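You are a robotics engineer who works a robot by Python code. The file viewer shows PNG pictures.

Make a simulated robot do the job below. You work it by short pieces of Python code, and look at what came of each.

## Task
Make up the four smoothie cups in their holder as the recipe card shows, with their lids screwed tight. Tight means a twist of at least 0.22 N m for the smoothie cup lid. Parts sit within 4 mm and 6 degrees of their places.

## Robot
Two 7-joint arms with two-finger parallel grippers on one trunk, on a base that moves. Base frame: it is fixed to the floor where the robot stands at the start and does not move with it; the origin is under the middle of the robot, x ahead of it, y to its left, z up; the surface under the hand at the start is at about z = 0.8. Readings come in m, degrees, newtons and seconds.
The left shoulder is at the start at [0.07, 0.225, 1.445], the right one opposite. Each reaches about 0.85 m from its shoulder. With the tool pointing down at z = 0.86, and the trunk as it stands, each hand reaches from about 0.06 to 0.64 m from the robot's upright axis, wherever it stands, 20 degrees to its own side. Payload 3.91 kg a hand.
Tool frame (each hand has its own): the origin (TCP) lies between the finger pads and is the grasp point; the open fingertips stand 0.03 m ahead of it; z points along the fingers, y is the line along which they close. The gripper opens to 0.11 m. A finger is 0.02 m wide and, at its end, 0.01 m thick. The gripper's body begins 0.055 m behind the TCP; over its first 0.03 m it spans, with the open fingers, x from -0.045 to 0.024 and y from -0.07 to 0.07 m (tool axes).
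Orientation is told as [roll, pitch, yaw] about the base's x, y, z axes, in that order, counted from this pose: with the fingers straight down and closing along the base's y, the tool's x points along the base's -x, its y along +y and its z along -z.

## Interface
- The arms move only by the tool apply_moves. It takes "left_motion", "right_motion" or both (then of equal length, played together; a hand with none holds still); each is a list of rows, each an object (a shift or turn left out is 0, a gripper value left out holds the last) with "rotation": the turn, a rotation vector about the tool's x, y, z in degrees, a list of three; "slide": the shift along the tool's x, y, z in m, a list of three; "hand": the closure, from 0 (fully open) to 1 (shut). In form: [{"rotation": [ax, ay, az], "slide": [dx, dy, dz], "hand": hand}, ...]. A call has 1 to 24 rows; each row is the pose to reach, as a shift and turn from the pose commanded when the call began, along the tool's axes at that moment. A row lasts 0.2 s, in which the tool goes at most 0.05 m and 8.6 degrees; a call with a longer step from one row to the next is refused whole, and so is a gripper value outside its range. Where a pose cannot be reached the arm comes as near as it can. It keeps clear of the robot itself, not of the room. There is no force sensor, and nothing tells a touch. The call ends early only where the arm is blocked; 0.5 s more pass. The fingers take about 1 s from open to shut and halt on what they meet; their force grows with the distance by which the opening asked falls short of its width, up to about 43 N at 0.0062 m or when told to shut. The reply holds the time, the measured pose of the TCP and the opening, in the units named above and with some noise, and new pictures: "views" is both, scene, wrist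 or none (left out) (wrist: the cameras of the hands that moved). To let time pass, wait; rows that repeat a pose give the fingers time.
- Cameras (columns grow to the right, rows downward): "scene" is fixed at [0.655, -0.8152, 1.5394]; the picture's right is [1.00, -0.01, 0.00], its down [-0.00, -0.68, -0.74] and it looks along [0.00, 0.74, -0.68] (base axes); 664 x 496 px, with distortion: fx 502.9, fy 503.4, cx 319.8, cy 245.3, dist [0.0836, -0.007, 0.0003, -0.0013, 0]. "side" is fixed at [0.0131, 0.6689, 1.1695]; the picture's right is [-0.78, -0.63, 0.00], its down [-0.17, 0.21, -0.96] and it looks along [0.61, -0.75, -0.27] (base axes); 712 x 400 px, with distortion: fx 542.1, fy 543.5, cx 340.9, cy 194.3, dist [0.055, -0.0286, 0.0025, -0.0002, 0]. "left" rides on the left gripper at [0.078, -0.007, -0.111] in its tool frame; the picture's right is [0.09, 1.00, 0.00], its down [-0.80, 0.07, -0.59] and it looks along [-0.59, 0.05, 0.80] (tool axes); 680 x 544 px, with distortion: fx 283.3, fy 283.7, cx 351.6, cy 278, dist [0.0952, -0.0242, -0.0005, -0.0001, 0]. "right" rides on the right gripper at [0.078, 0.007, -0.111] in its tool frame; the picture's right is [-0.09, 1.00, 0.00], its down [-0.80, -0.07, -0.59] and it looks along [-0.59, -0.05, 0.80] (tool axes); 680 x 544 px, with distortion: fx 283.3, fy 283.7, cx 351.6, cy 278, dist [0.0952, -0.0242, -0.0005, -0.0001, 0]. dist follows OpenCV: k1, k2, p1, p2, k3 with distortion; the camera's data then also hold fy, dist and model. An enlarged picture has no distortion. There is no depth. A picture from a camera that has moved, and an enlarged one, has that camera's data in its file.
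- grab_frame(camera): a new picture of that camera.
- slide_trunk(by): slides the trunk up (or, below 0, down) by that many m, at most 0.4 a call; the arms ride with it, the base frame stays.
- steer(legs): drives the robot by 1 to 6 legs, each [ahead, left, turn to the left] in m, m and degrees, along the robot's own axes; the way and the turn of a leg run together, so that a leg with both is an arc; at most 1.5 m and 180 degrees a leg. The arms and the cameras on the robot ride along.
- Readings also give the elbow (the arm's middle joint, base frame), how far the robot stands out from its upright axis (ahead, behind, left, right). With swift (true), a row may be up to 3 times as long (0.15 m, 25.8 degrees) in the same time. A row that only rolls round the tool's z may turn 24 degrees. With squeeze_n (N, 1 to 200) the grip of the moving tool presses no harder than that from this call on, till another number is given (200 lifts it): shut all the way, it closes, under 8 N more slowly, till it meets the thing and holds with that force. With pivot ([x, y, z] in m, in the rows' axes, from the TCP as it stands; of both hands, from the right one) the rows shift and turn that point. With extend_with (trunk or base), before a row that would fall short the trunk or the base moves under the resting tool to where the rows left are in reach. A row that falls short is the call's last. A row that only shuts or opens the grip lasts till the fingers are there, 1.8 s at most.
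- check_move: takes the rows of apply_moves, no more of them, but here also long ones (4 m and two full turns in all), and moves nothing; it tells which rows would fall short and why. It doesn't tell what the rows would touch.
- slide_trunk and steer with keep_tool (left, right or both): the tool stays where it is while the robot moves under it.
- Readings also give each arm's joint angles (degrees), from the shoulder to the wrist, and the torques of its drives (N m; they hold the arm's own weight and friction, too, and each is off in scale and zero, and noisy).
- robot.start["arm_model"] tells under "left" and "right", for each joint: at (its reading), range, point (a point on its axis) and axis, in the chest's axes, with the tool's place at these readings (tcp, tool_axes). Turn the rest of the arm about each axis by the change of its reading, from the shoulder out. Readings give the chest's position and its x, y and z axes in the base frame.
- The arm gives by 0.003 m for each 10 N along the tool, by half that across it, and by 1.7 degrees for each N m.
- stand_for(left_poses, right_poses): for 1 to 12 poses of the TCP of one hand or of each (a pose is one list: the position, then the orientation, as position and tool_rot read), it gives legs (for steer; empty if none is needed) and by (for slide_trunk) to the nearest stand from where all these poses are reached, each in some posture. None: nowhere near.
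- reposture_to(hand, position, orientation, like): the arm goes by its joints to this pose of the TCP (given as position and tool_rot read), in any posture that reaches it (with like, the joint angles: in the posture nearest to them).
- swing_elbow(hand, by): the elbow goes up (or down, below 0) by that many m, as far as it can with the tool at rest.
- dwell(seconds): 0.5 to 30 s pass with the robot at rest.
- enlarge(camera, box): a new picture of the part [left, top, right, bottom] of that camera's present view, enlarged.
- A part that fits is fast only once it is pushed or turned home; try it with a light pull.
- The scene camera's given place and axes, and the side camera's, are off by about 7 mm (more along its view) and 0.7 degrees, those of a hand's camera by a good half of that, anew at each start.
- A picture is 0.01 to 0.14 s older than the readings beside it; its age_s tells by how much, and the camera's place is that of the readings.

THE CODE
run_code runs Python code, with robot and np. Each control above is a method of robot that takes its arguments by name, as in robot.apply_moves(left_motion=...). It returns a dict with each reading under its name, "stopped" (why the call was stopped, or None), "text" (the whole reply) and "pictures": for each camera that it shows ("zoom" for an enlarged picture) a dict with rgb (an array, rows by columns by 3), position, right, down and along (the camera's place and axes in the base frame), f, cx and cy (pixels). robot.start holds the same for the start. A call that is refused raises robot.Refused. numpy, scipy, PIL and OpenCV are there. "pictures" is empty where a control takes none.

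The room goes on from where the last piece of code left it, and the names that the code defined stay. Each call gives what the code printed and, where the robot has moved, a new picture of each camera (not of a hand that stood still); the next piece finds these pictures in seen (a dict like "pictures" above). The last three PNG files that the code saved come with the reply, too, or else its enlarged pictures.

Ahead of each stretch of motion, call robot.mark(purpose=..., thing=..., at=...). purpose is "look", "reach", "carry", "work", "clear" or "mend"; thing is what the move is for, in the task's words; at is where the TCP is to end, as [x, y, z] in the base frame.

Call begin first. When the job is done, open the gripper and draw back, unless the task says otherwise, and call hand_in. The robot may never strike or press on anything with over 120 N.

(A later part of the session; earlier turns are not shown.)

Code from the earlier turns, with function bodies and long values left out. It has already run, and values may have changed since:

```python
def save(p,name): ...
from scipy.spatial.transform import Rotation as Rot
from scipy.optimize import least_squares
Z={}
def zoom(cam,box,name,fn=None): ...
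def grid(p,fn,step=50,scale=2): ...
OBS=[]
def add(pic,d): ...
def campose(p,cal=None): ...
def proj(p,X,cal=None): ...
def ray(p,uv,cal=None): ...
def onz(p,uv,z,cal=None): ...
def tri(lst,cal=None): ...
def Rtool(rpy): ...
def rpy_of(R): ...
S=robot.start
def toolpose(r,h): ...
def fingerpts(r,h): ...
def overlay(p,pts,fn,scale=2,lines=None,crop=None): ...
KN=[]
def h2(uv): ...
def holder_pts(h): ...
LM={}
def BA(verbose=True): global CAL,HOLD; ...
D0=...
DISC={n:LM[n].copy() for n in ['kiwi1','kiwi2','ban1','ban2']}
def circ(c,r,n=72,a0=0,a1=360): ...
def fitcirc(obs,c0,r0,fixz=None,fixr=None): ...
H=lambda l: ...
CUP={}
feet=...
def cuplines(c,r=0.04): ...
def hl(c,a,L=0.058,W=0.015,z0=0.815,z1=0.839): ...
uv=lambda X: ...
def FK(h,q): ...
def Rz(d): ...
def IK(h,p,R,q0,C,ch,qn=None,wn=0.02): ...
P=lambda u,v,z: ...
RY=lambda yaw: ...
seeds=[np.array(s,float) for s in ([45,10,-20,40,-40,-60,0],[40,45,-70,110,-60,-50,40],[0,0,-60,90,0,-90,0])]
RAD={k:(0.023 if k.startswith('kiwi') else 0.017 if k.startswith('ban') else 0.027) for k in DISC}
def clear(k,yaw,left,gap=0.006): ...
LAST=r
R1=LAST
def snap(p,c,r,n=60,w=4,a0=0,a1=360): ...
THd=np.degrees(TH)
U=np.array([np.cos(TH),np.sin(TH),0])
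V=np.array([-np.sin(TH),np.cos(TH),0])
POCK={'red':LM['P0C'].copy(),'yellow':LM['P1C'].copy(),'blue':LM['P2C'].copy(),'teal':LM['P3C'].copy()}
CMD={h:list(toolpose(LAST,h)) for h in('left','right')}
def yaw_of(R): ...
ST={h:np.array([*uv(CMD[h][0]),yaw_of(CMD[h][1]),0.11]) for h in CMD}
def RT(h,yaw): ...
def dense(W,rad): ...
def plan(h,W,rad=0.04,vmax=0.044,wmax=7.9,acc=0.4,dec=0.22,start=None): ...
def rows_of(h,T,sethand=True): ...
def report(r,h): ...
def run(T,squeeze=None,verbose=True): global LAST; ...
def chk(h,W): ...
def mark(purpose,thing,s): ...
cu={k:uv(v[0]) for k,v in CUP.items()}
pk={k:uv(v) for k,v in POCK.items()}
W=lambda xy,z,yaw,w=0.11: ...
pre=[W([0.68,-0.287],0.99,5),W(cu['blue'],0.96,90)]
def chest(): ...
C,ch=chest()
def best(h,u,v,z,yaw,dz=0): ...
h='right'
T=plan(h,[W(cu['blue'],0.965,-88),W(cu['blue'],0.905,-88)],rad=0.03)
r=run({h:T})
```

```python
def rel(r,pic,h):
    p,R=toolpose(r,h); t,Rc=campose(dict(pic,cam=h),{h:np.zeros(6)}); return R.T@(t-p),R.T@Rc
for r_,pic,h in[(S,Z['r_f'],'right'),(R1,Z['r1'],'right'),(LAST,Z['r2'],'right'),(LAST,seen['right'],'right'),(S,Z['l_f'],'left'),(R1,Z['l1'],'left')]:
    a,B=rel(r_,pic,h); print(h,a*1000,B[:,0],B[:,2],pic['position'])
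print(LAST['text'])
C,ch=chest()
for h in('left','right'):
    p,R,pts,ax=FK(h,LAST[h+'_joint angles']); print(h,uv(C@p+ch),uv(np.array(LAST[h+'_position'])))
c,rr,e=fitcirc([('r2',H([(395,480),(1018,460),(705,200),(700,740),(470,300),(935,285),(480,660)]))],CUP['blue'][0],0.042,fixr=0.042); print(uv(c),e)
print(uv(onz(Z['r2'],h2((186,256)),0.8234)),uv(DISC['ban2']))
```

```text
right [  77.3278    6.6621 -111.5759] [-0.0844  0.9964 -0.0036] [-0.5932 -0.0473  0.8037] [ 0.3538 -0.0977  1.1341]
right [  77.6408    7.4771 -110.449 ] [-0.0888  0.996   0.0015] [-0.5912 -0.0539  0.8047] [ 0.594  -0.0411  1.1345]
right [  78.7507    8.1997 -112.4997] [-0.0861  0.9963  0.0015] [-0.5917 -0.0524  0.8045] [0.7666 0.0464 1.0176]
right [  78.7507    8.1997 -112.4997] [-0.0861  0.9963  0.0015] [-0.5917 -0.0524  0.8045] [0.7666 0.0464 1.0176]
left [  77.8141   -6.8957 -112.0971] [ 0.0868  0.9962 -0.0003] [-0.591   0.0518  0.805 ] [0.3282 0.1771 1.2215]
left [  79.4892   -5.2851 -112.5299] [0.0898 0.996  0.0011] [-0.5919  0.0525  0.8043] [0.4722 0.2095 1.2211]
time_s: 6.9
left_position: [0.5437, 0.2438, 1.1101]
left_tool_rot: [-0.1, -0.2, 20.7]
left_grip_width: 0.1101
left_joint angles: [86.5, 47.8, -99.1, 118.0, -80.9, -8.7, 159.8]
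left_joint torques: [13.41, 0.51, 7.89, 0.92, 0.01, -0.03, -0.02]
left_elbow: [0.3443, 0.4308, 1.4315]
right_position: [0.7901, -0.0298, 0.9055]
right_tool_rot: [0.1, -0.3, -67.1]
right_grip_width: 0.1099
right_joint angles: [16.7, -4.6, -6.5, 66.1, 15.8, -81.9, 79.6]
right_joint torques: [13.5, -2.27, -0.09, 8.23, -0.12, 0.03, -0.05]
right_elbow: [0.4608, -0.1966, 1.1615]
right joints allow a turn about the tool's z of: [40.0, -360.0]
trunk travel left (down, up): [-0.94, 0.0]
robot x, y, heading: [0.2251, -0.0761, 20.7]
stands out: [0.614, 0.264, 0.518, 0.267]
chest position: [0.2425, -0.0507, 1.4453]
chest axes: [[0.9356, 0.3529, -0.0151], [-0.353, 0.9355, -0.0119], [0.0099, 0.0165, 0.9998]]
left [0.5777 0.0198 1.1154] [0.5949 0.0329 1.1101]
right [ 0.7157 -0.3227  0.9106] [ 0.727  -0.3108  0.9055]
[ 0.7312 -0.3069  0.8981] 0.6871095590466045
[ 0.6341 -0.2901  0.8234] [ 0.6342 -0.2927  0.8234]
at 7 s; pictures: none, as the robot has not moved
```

```python
def mount(h):
    s=1 if h=='right' else -1; Rm=Rz(5*s); a=np.array([-0.5942,0,0.8043]); a/=np.linalg.norm(a); rt=np.array([0,1.,0]); dn=np.cross(a,rt)
    return Rm@np.array([0.0783,0,-0.1114]),Rm@np.stack([rt,dn,a],1)
def tcp_pic(pic,h):
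    t,Rc=campose(dict(pic,cam=h),{h:np.zeros(6)}); a,B=mount(h); R=Rc@B.T; return t-R@a,R
def tcp(h): return tcp_pic(robot.grab_frame(camera=h)['pictures'][h],h)
def fpts(pR,w,pad=0.0004):
    p,R=pR
    return {(sy,sx,o):p+R@np.array([sx*0.0098,sy*(w/2+(0.01 if o else pad)),0.03]) for sy in(-1,1) for sx in(-1,1) for o in(0,1)}
fl=fpts(tcp_pic(Z['l_f'],'left'),0.11); fr=fpts(tcp_pic(Z['r_f'],'right'),0.11); fr2=fpts(tcp_pic(Z['r2'],'right'),0.11)
fl1=fpts(tcp_pic(Z['l1'],'left'),0.11); fr1=fpts(tcp_pic(Z['r1'],'right'),0.11)
KN.clear()
for k,p_ in {(-1,1,0):(218,361),(-1,-1,0):(236,508),(1,1,0):(1137,432),(1,-1,0):(1096,570)}.items(): KN.append(('l_f',fl[k],h2(p_),2))
for k,p_ in {(-1,1,0):(186,428),(-1,-1,0):(228,560),(1,1,0):(1102,351),(1,-1,0):(1084,493)}.items(): KN.append(('r_f',fr[k],h2(p_),2))
for k,p_ in {(1,1,0):(774,321),(1,-1,0):(922,321)}.items(): KN.append(('sc_f',fr[k],h2(p_),2))
for k,p_ in {(-1,-1,0):(1008,462),(-1,1,0):(1162,479),(1,1,0):(436,609)}.items(): KN.append(('sd_fl',fl[k],h2(p_),3))
for k,p_ in {(-1,-1,0):(857,527),(-1,1,0):(992,545),(1,1,0):(554,692)}.items(): KN.append(('sd_fr',fr[k],h2(p_),2.5))
for k,p_ in {(1,-1,0):(941,523),(-1,-1,0):(429,676)}.items(): KN.append(('s2',fr2[k],h2(p_),1.5))
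for k,p_ in {(-1,-1,0):(644,497),(-1,1,0):(731,502),(1,1,0):(417,583)}.items(): KN.append(('sd_f1',fl1[k],h2(p_),2))
for k,p_ in {(-1,-1,0):(1096,675),(-1,1,0):(1162,678),(1,1,0):(1000,755)}.items(): KN.append(('sd_f1',fr1[k],h2(p_),2))
add('r2',{'ban2':h2((186,256))})
BA(); print()
for a in(Z['r_f'],Z['r1'],Z['r2']): p,R=tcp_pic(a,'right'); print(uv(p),rpy_of(R))
c,rr,e=fitcirc([('r2',H([(395,480),(1018,460),(705,200),(700,740),(470,300),(935,285),(480,660)]))],CUP['blue'][0],0.042,fixr=0.042); print('hand cam',uv(c),e)
c,rr,e=fitcirc([('sc_c2',H([(521,500),(943,505),(725,365),(735,632)])),('sd_c2',H([(680,106),(1012,92),(850,57),(830,141)]))],CUP['blue'][0],0.042); print('fixed',uv(c),rr,e)
print([ (o[0],np.round(proj(Z[o[0]],LM['ban2'])[0]-o[2:4],1)) for o in OBS if o[1]=='ban2'])
chk('right',[W(ST['right'],0.905,-88-60)]);chk('right',[W(ST['right'],0.905,-88-85)])
```

```text
rms 0.795760452204939
scene [ 0.4908 -0.5355 13.8788] [0.0626 0.0125 0.2083] sd [1.4691 1.3126 0.9824]
side [ 3.6536 -2.6909  8.2393] [-0.0037 -0.1243  0.0945] sd [0.7971 0.7898 0.844 ]
left [ 0.7182 -1.2488 -2.8105] [ 0.1188  0.042  -0.0856] sd [0.3612 0.4214 0.5108]
right [ 1.0816 -0.4578  4.8656] [ 0.0789 -0.1677 -0.0256] sd [0.4883 0.4491 0.4601]
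holder [0.4397 0.0161 0.8219 0.3679 0.1037 0.0472 0.4172 0.1039] 21.08016217521847 sd [0.0003 0.0002 0.0003 0.001  0.0001 0.0001 0.0005 0.0003]
l_f [-0.2 -0.1]; l_f [ 0.3 -2. ]; l_f [1.8 1.8]; l_f [ 0.4 -0.5]; r_f [ 0.5 -1.5]; r_f [ 2.2 -1.3]; r_f [-1.5  0.4]; r_f [-2.3  0.7]; sc_f [0.7 1. ]; sc_f [-1.6  0.5]; sd_fl [ 0.4 -4. ]; sd_fl [-0.4 -4.2]; sd_fl [ 0.6 -1.7]; sd_fr [-0.5  0.6]; sd_fr [-0.3  0.6]; sd_fr [1.  1.5]; s2 [-0.3  1.2]; s2 [0.3 0.1]; sd_f1 [-1.6 -1. ]; sd_f1 [-0.3 -1.5]; sd_f1 [ 0.6 -0.4]; sd_f1 [ 0.5 -0.1]; sd_f1 [0.3 0.2]; sd_f1 [0.7 1.5]; 
[ 0.3656 -0.2531  1.0229] [-0.3971 -0.079  -0.0429]
[ 0.6175 -0.2598  1.023 ] [-0.6818  0.1454 20.6051]
[ 0.7283 -0.31    0.9066] [  0.0129  -0.2764 -67.0401]
hand cam [ 0.7319 -0.308   0.8982] 0.6619521779706667
fixed [ 0.7311 -0.3078  0.8991] 0.042068191923918044 0.24901014525519452
[('sc_t2', array([0.2, 0.1])), ('sd_t', array([ 0.1, -0.1])), ('r1', array([ 1.1, -0.3])), ('r2', array([0.1, 0.7]))]
every row is in reach
every row is in reach
at 7 s; pictures: scene, side
```

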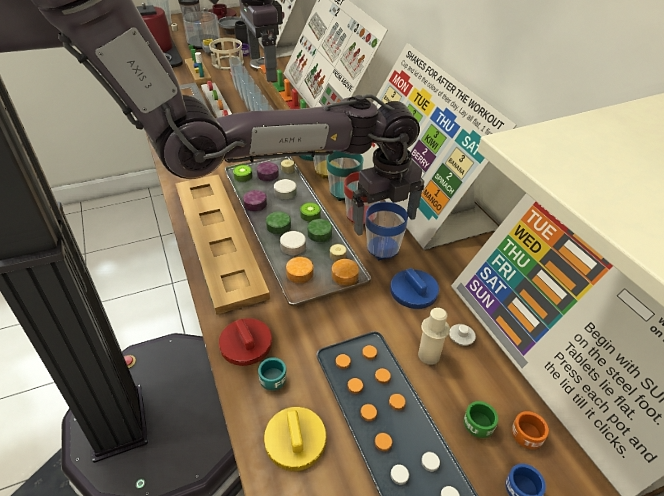

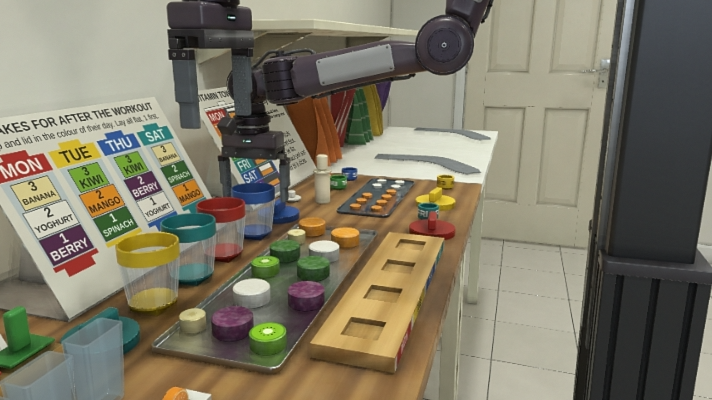

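```python
CUPOBS={'yellow':[('sc_c1',H([(289,200),(672,195),(481,97),(481,298)])),('sd_c1',H([(338,280),(771,243),(600,189),(520,337)])),('l1',H([(628,935),(886,950),(765,1047)]))],
'teal':[('sc_c1',H([(461,435),(867,432),(665,318),(665,546)])),('sd_c1',H([(643,128),(1023,100),(870,56),(800,176)])),('l1',H([(470,1028),(576,945)]))],
'red':[('sc_c2',H([(307,180),(694,185),(500,65),(500,292)])),('sd_c2',H([(415,232),(787,212),(630,168),(580,273)])),('r1',H([(775,900),(1180,855),(1000,720)]))],
'blue':[('sc_c2',H([(521,500),(943,505),(725,365),(735,632)])),('sd_c2',H([(680,106),(1012,92),(850,57),(830,141)])),('r1',H([(232,885),(621,910),(440,1047)])),('r2',H([(395,480),(1018,460),(705,200),(700,740)]))]}
def refit():
    global cu,pk
    for n in ['kiwi1','kiwi2','ban1','ban2']: DISC[n]=LM[n].copy()
    for n,l in D0.items(): DISC[n]=tri(l)
    for k in CUP: CUP[k]=fitcirc(CUPOBS[k],CUP[k][0],0.042)
    for i,k in enumerate(['red','yellow','blue','teal']): POCK[k]=LM['P%dC'%i].copy()
    cu={k:uv(v[0]) for k,v in CUP.items()}; pk={k:uv(v) for k,v in POCK.items()}
refit(); print(cu,pk)
def report(r,h):
    p,R=tcp(h); e=uv(p)-ST[h][:3]; er=Rot.from_matrix(R@CMD[h][1].T).as_rotvec(degrees=True)
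    print(h,'t',r['time_s'],'uvz',uv(p),'err mm',np.round(e*1000,1),'rot err',np.round(uv(er),1),'read-cam',np.round(uv(toolpose(r,h)[0]-p)*1000,1),'w',r[h+'_grip_width'],'\n   q',r[h+'_joint angles'],'tau',r[h+'_joint torques'],'trunk',r['trunk travel left (down, up)'][1],'STOPPED '+str(r['stopped']) if r['stopped'] else '')
def sync(h,k=1.0):
    p,R=tcp(h); ST[h][:3]+=k*(uv(p)-ST[h][:3]); CMD[h][0]=P(*ST[h][:3])
h='right'; sync(h)
mark('reach','blue smoothie cup',W(cu['blue'],0.906,-88))
run({h:[W(cu['blue'],0.906,-88,0.098),W(cu['blue'],0.906,-88,0.0)]},squeeze=15)
```

```text
{'yellow': array([0.7345, 0.0078, 0.899 ]), 'teal': array([ 0.7345, -0.0922,  0.8989]), 'red': array([ 0.7347, -0.192 ,  0.8992]), 'blue': array([ 0.7315, -0.3075,  0.8987])} {'red': array([0.416 , 0.0132, 0.8219]), 'yellow': array([ 0.4162, -0.0905,  0.8219]), 'blue': array([ 0.4164, -0.1943,  0.8219]), 'teal': array([ 0.4165, -0.298 ,  0.8219])}
right t 9.6 uvz [ 0.732  -0.3082  0.9072] err mm [ 0.5 -0.7  1.2] rot err [-0.5  0.  -0. ] read-cam [ 0.4  0.6 -1.2] w 0.082 
   q [17.5, -4.8, -6.8, 64.9, 16.0, -81.6, 79.7] tau [14.0, -1.66, 0.63, 7.49, -0.08, -0.08, -0.11] trunk 0.0
at 10 s; pictures: scene, right, side
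```

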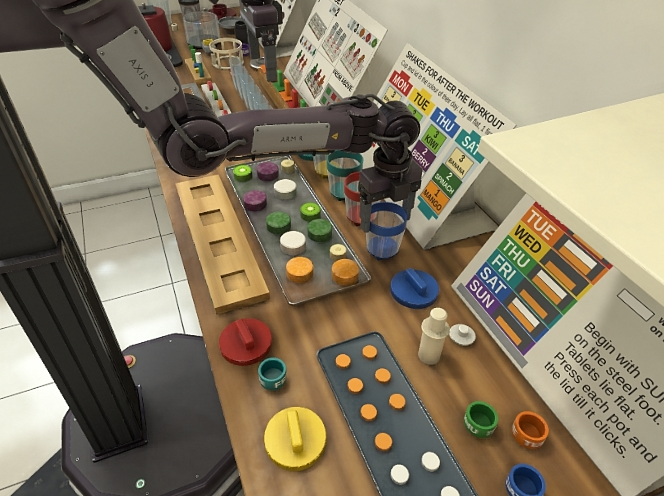

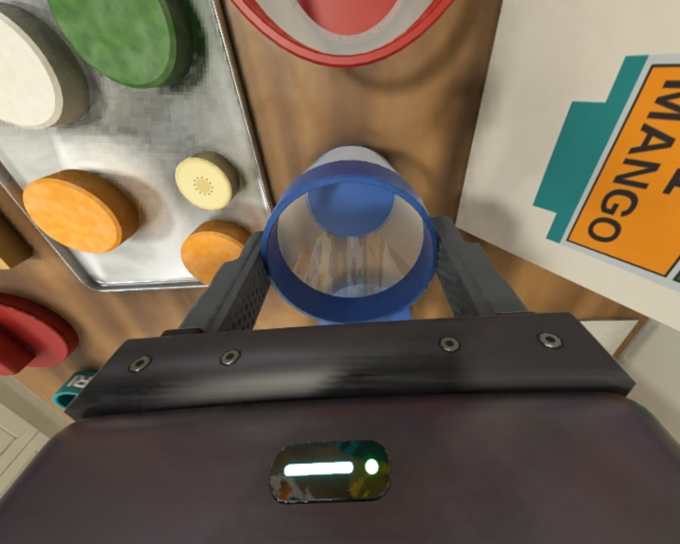

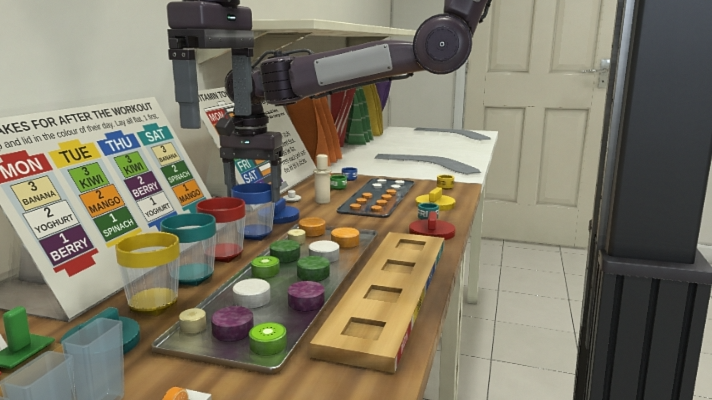

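```python
h='right'
T=plan(h,[W(cu['blue'],0.965,-88,0),W(pk['blue'],0.965,-89.3,0),W(pk['blue'],0.932,-89.3,0)],rad=[0.04,0.03])
print(len(T)); chk(h,T)
mark('carry','blue smoothie cup',T[-1]); r=run({h:T})
def sq(c,s,yaw):
    a=np.radians(THd+yaw+45+np.arange(5)*90); return np.array(c)+np.stack([np.cos(a),np.sin(a),0*a],1)*s/np.sqrt(2)
def zoomat(cam,X,half,name):
    p=dict(S['pictures'][cam],cam=cam) if cam in('scene','side') else dict(robot.grab_frame(camera=cam)['pictures'][cam],cam=cam)
    c=proj(p,np.array(X))[0]; Hh,Ww=p['rgb'].shape[:2]; hw=half; hh=half*Hh/Ww
    c=np.clip(c,[hw,hh],[Ww-hw,Hh-hh])
    return zoom(cam,[c[0]-hw,c[1]-hh,c[0]+hw,c[1]+hh],name)
def footlines(h,k,dz):
    p,R=tcp(h); f=p+R@np.array([0,0,dz]); return f,[sq(POCK[k],0.0472,0.1),sq(f,0.045,0)]
f,L=footlines(h,'blue',0.9072-0.8019); print(uv(f))
overlay(zoomat('scene',POCK['blue'],45,'s3'),None,'a.png',lines=L); overlay(zoomat('side',POCK['blue'],50,'d3'),None,'b.png',lines=L)
```

```text
13
every row is in reach
right t 13.1 uvz [ 0.4174 -0.1934  0.9303] err mm [ 1.   0.9 -1.7] rot err [-0.1 -0.1 -0.1] read-cam [-1.2 -0.5 -0.7] w 0.082 
   q [-19.5, 21.2, -52.2, 113.6, 31.6, -83.2, 112.8] tau [0.32, -1.56, 0.34, 8.75, -0.14, 0.05, -0.06] trunk 0.0 
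[ 0.4177 -0.1936  0.8251]
at 13 s; pictures: scene, right, side, a.png, b.png
```

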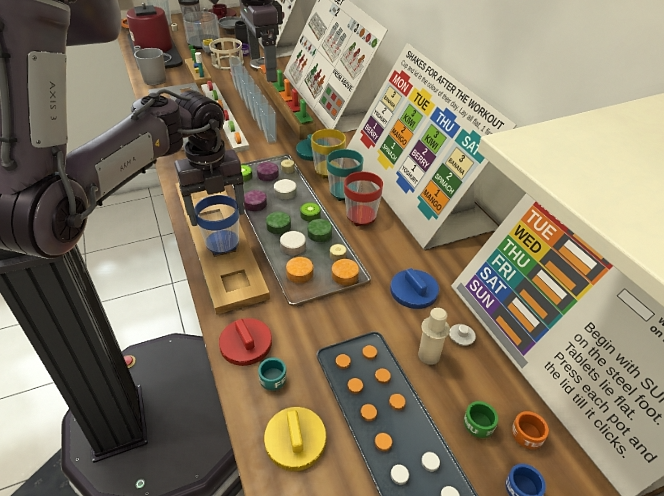

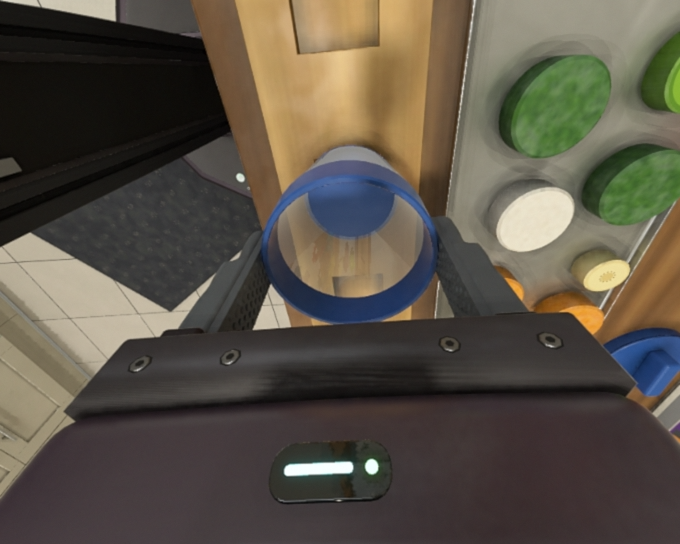

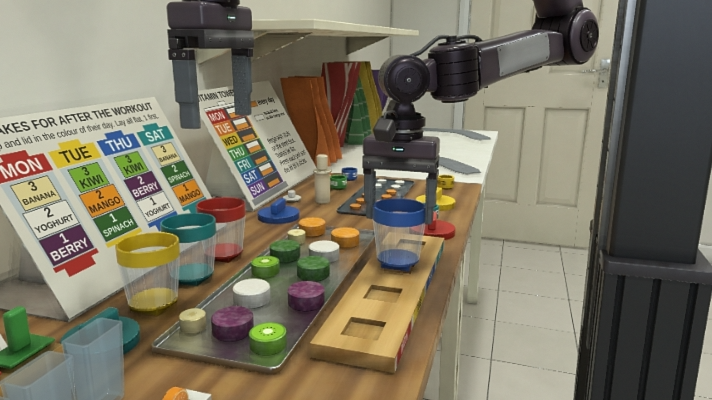

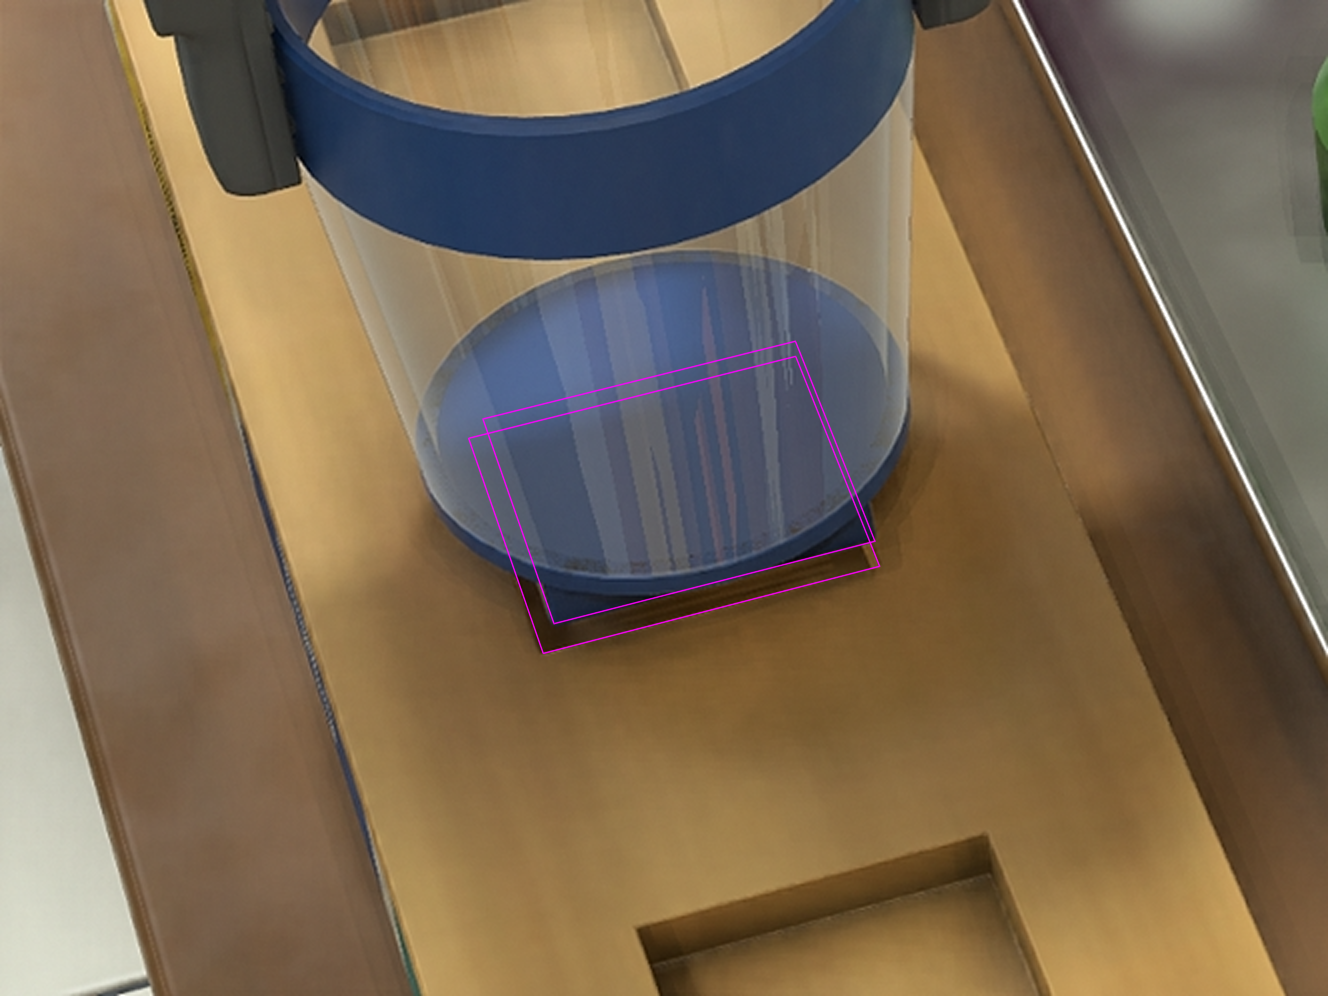

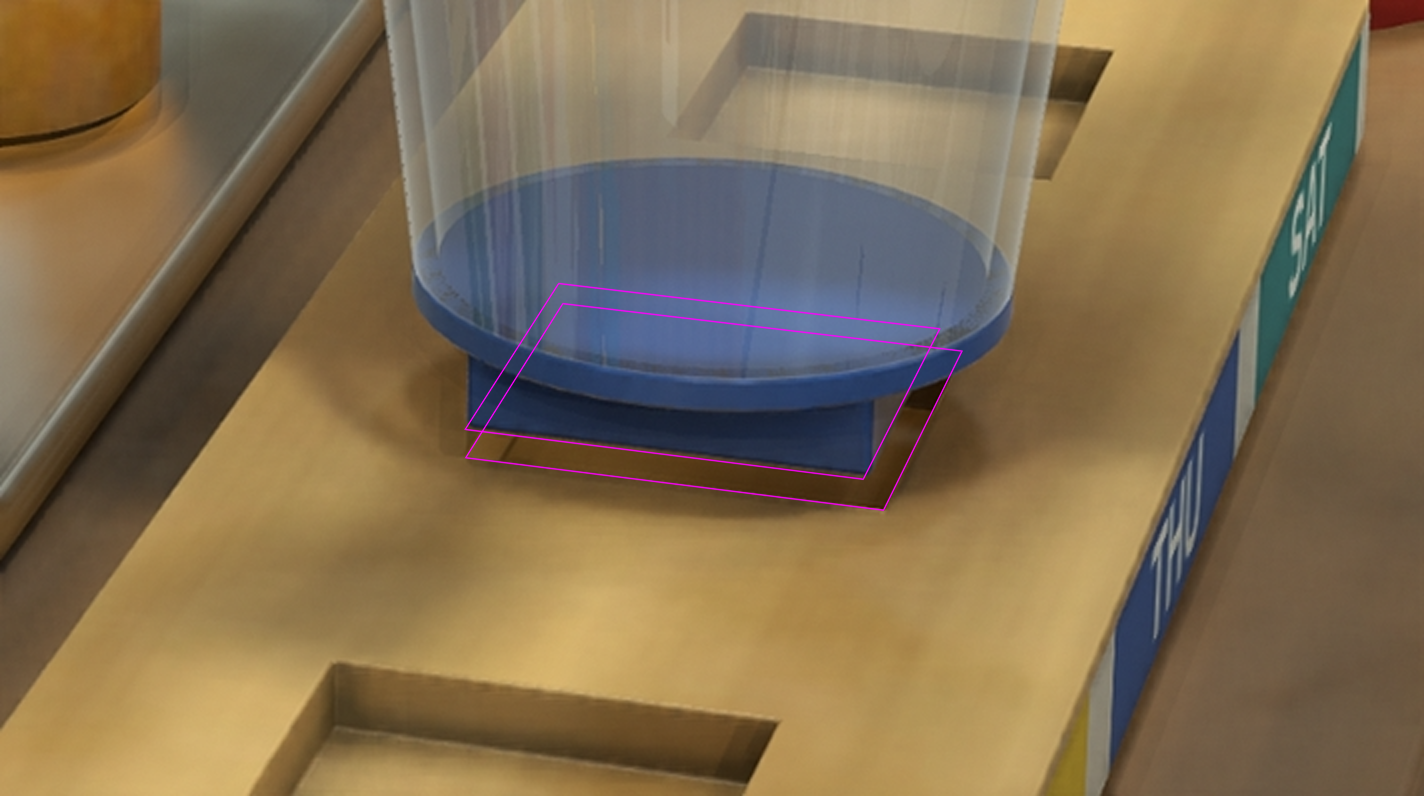

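```python
CS={'NL':(-1,1),'NR':(-1,-1),'FL':(1,1),'FR':(1,-1)}
def fitfoot(obs,k,z0=0.825):
    def f(x):
        a=np.radians(x[3]); eu=U*np.cos(a)+V*np.sin(a); ev=V*np.cos(a)-U*np.sin(a); c=P(*x[:3])
        return np.concatenate([proj(Z[pic],c+(eu*CS[n][0]+ev*CS[n][1])*x[4]/2)[0]-h2(p_) for pic,n,p_ in obs]+[[(x[4]-0.045)/0.0003,(x[2]-z0)/0.001]])
    s=least_squares(f,[*pk[k][:2],z0,0,0.045],x_scale=[.001,.001,.001,1,.001]); print('foot',s.x,'offset to pocket mm',(s.x[:3]-pk[k])*1000,'res',np.round(s.fun,1)); return s.x
ft=fitfoot([('s3','NR',(555,622)),('s3','FR',(873,541)),('d3','FL',(469,430)),('d3','NL',(870,474))],'blue')
```

```text
foot [ 0.4174 -0.1938  0.8253  0.7865  0.0449] offset to pocket mm [0.9932 0.509  3.3988] res [-0.4  1.   0.4 -1.1  0.5 -0.9 -0.5  0.9 -0.2  0.3]
at 13 s; pictures: none, as the robot has not moved
```

```python
def seat(h,k,ft,thing):
    s=ST[h].copy(); d=pk[k]-ft[:3]; a=s.copy(); a[:2]+=d[:2]; a[3]+=0.1-ft[3]; a[2]+=min(0,d[2]+0.002); b=a.copy(); b[2]=s[2]+d[2]-0.0079
    m=a.copy(); m[2]=a[2]-0.003; m2=a.copy(); m2[2]=b[2]+0.002
    mark('carry',thing,b); run({h:[a,m,m2,b]})
    L=[sq(POCK[k],0.0472,0.1),circ(POCK[k]+[0,0,-0.0077+0.0985],0.042),circ(POCK[k]+[0,0,-0.0077+0.0125],0.034)]
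    overlay(zoomat('side',POCK[k]+[0,0,0.04],75,'d4'),None,'b.png',lines=L)
seat('right','blue',ft,'blue smoothie cup')
```

```text
right t 14.1 uvz [ 0.4155 -0.1943  0.919 ] err mm [ 0.1  0.4 -1.7] rot err [-0.1  0.   0. ] read-cam [-0.8 -1.6  1.5] w 0.082 
   q [-20.6, 19.9, -50.9, 111.7, 31.2, -81.5, 112.2] tau [1.37, -1.93, 0.7, 7.58, -0.14, 0.16, -0.11] trunk 0.0
at 14 s; pictures: scene, right, side, b.png
```

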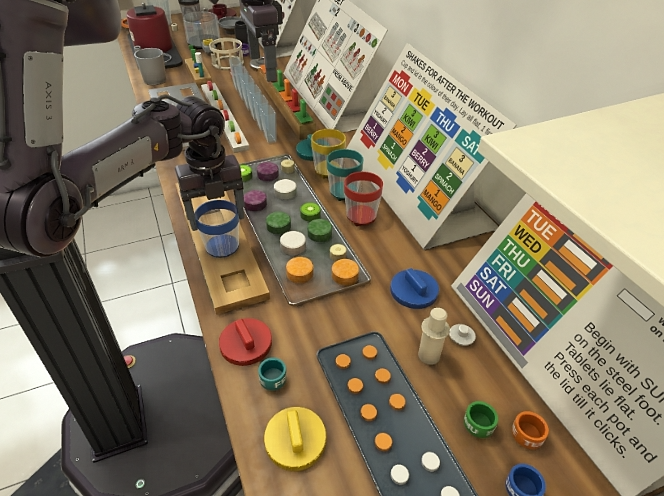

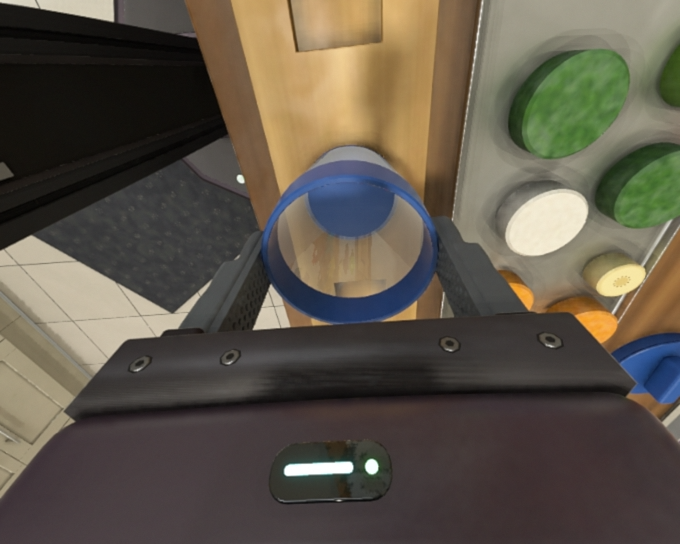

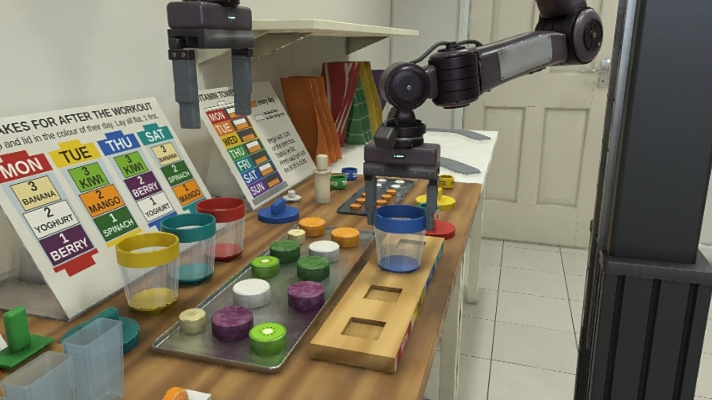

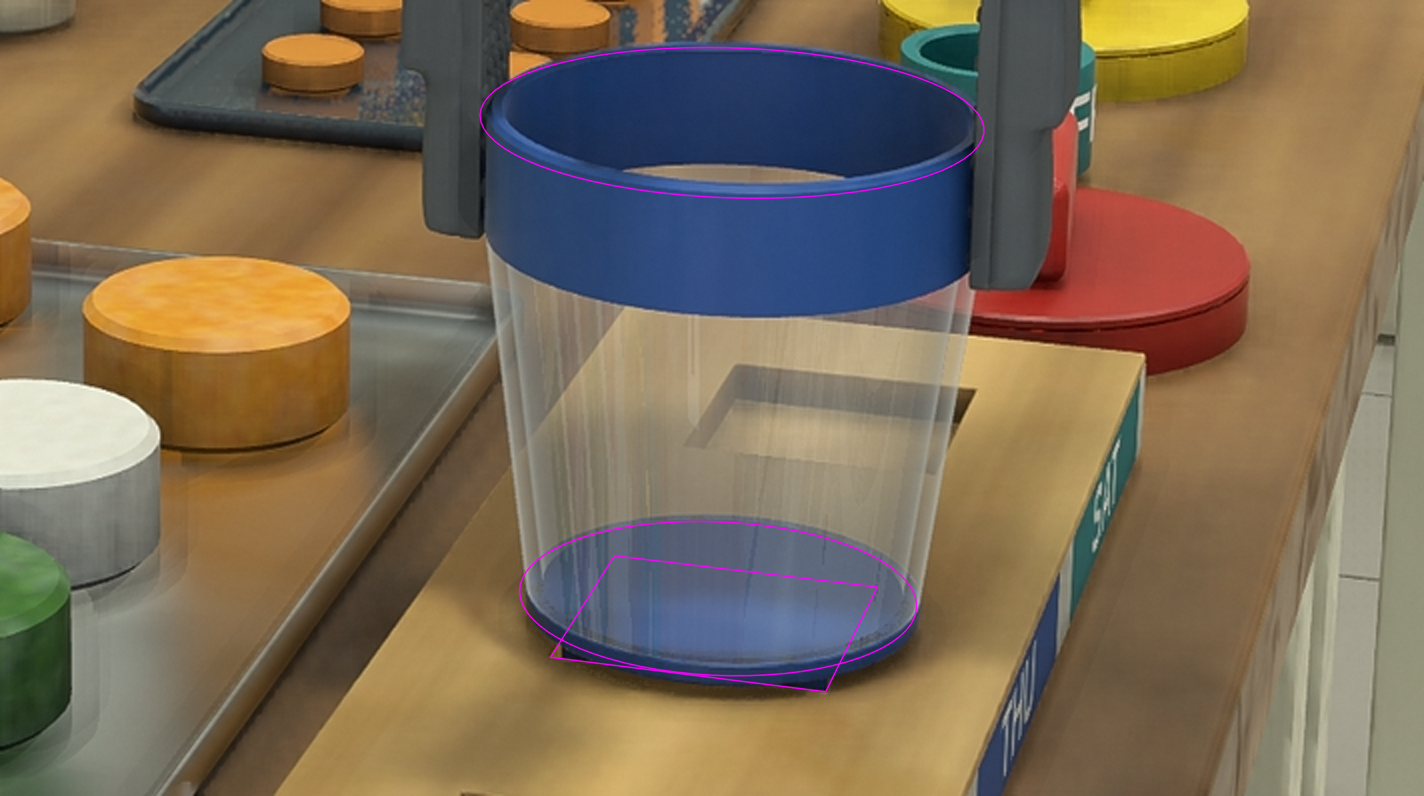

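```python
h='right'; s=ST[h].copy()
mark('clear','blue smoothie cup',W(s,0.965,s[3]))
run({h:[W(s,s[2],s[3],0.098)]},verbose=False)
ST[h][4]=0.098
d=uv(DISC['yogB']); print(d)
mid=s[:2]+0.25*(d[:2]-s[:2])
T=plan(h,[W(s,0.972,s[3],0.098),W(mid,0.968,-72,0.09),W(d,0.90,-30,0.068),W(d,0.848,-30,0.068)],rad=[0.025,0.03,0.03])
print(len(T)); chk(h,T)
mark('reach','yoghurt disc',T[-1]); r=run({h:T})
overlay(zoomat(h,DISC['yogB'],140,'r5'),[tcp(h)[0]+tcp(h)[1]@[0,0,0.02]],'a.png',lines=[circ(DISC[k]-[0,0,0.001],RAD[k]) for k in DISC])
overlay(zoomat('side',P(0.48,-0.21,0.86),110,'d5'),None,'b.png',lines=[circ(POCK['blue']+[0,0,0.09],0.042)])
```

```text
[ 0.5574 -0.2307  0.8277]
13
every row is in reach
right t 18.4 uvz [ 0.5588 -0.2321  0.8471] err mm [ 1.4 -1.4 -0.9] rot err [-0.4 -0.  -0.1] read-cam [-1.3 -1.4  0.4] w 0.0682 
   q [-8.1, 4.1, -24.9, 85.1, -0.8, -75.1, 55.8] tau [5.45, -2.42, 0.52, 8.41, -0.05, -0.11, -0.05] trunk 0.0
at 18 s; pictures: scene, right, side, a.png, b.png
```

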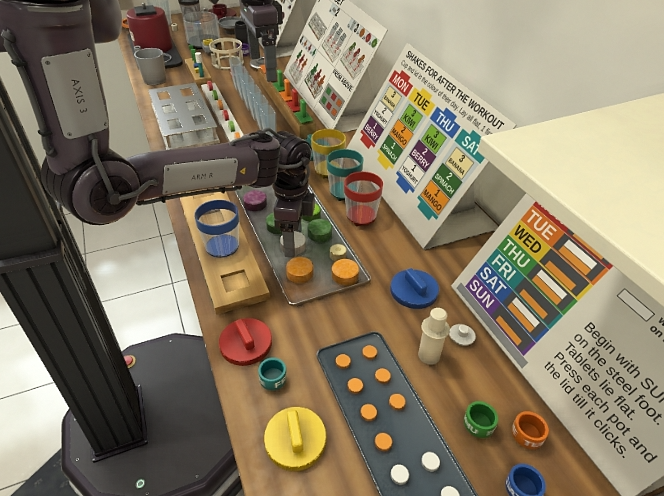

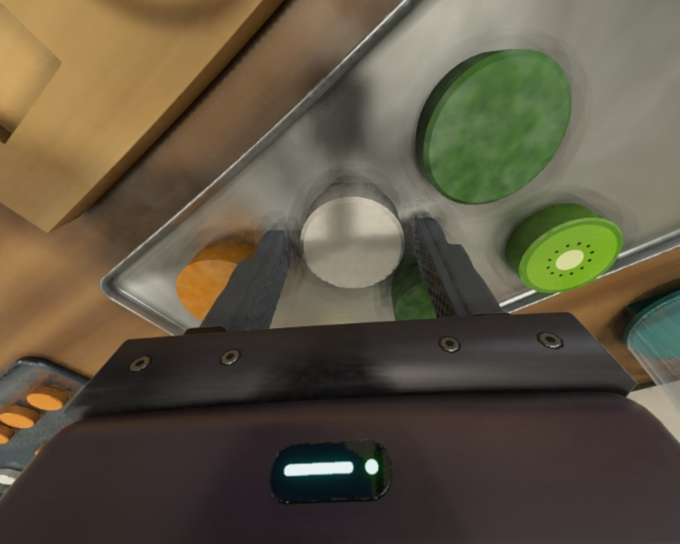

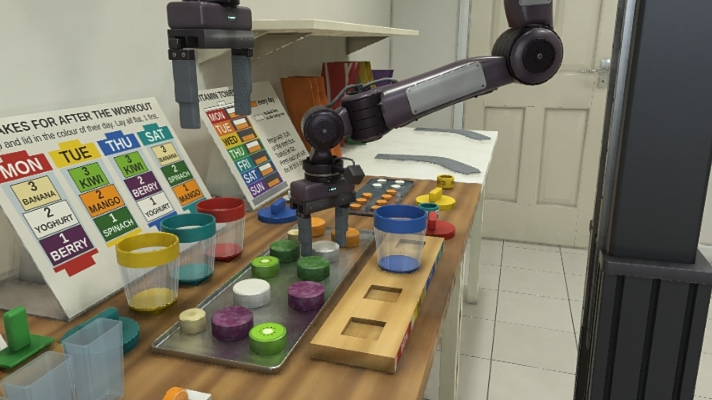

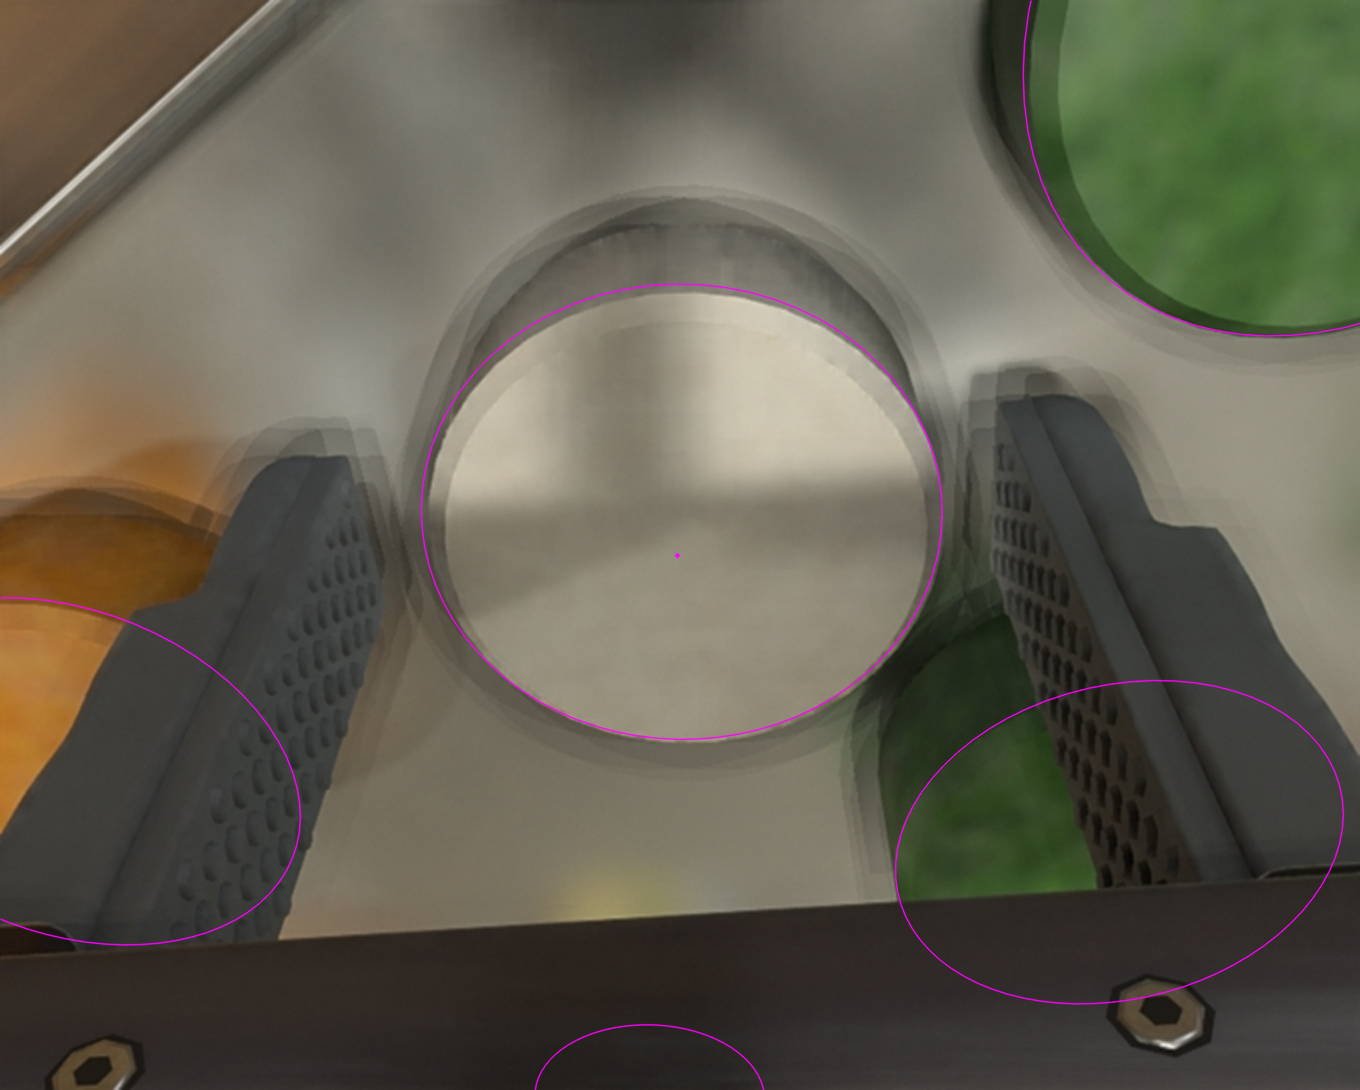

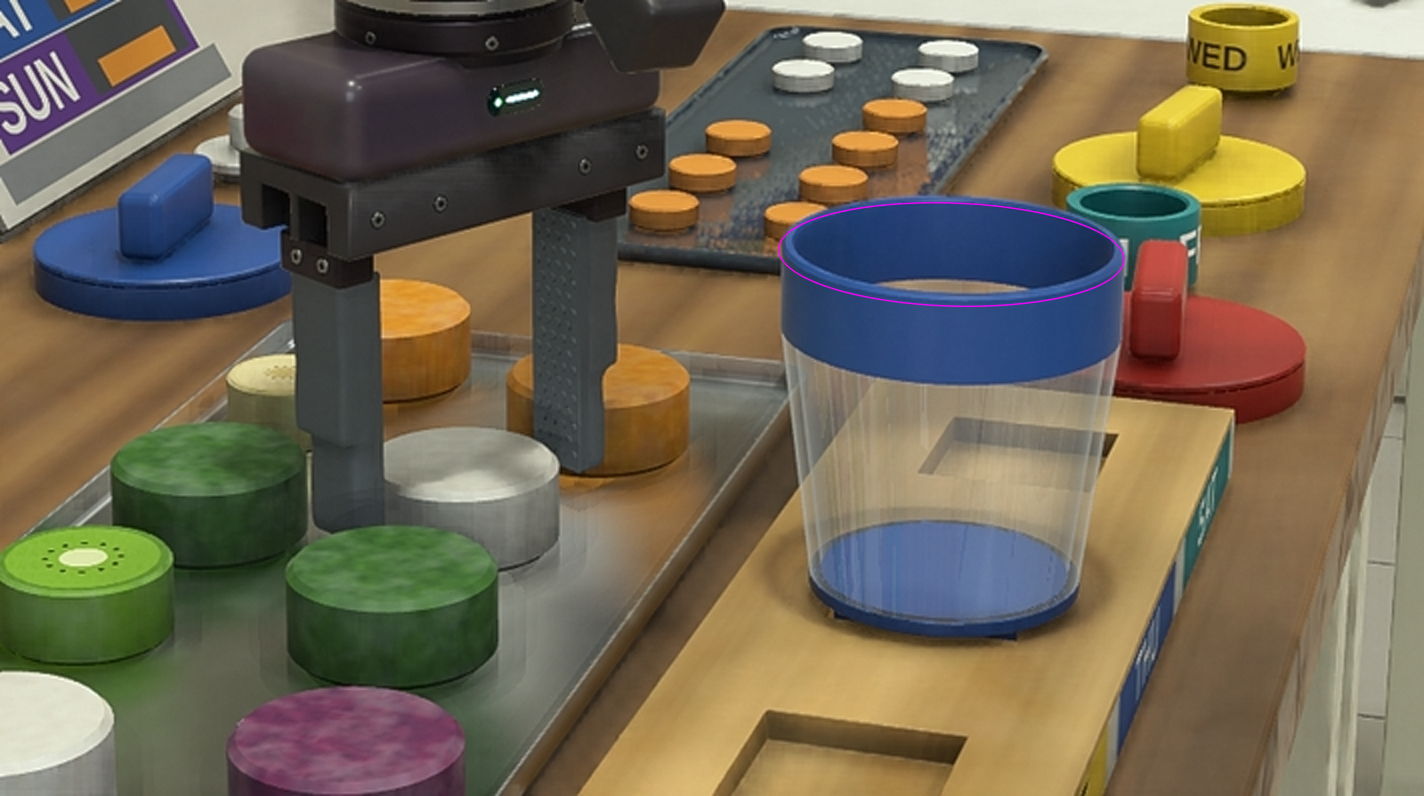

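```python
RIM=0.9125
CC={k:pk[k][:2].copy() for k in pk}
HELD={}
def grip_disc(h,k,thing,sq_=10):
    s=ST[h].copy(); s[4]=0
    r=run({h:[s]},squeeze=sq_)
    p,R=tcp(h); o=R.T@(DISC[k]-p); print('disc top in tool (mm)',o*1000); o[1]=0; HELD[h]=(k,o)
    assert abs(r[h+'_grip_width']-2*RAD[k])<0.004
def tcp_for(h,xy,yaw):
    return np.array(xy[:2])-uv(RY(yaw)@HELD[h][1])[:2]
def carry_disc(h,k,cup,thing,yaw,zend,top=0.978):
    s=ST[h].copy(); e=tcp_for(h,CC[cup],yaw); dist=np.linalg.norm(e-s[:2]); dirn=(e-s[:2])/dist
    # be at height before the disc comes within reach of any cup
    f=np.clip((s[0]-(0.416+0.042+RAD[k]+0.035))/(s[0]-e[0]),0.05,0.6); m=s[:2]+dirn*dist*f
    ym=s[3]+(yaw-s[3])*max(f,0.45)
    T=plan(h,[W(s,0.885,s[3],0),W(m,top,ym,0),W(e,top,yaw,0),W(e,zend,yaw,0)],rad=[0.025,0.03,0.02])
    r=robot.check_move(**{h+'_motion':rows_of(h,T[:24])}); print(len(T),r['text']); assert 'every row' in r['text']
    mark('carry',thing,T[-1]); run({h:T})
    p,R=tcp(h); c=uv(p+R@HELD[h][1]); print('disc top',c,'off cup mm',(c[:2]-CC[cup])*1000,'tips above rim mm',(p[2]-0.03-RIM)*1000)
    overlay(zoomat(h,P(*CC[cup],RIM),150,'rh'),None,'a.png',lines=[circ(P(*CC[cup],RIM),0.039),circ(P(*c)-[0,0,0.001],RAD[k])])
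h='right'
grip_disc(h,'yogB','yoghurt disc')
carry_disc(h,'yogB','blue','yoghurt disc',-45,0.946)
overlay(zoomat('side',P(*CC['blue'],0.885),80,'d5'),None,'b.png',lines=[circ(P(*CC['blue'],RIM),0.042)])
```

```text
right t 19.9 uvz [ 0.559  -0.2319  0.8472] err mm [ 1.6 -1.2 -0.8] rot err [-0.5 -0.1  0. ] read-cam [-1.3 -1.4  0.5] w 0.0528 
   q [-8.1, 4.2, -25.0, 85.1, -0.8, -75.1, 55.7] tau [5.33, -2.39, 1.22, 8.1, -0.09, -0.11, -0.1] trunk 0.0 
disc top in tool (mm) [ 2.1074  0.4078 19.4836]
10 every row is in reach
right t 22.3 uvz [ 0.4174 -0.1953  0.9434] err mm [-0.5  0.5 -2.6] rot err [-0.1  0.2 -0. ] read-cam [ 0.5 -1.1  0.8] w 0.0528 
   q [-20.2, 22.9, -48.4, 116.9, 14.0, -85.7, 83.0] tau [0.38, -1.74, 0.63, 8.89, -0.17, -0.06, -0.1] trunk 0.0 
disc top [ 0.4158 -0.1938  0.924 ] off cup mm [-0.5405  0.4374] tips above rim mm 0.9438256981328941
at 22 s; pictures: scene, right, side, a.png, b.png
```

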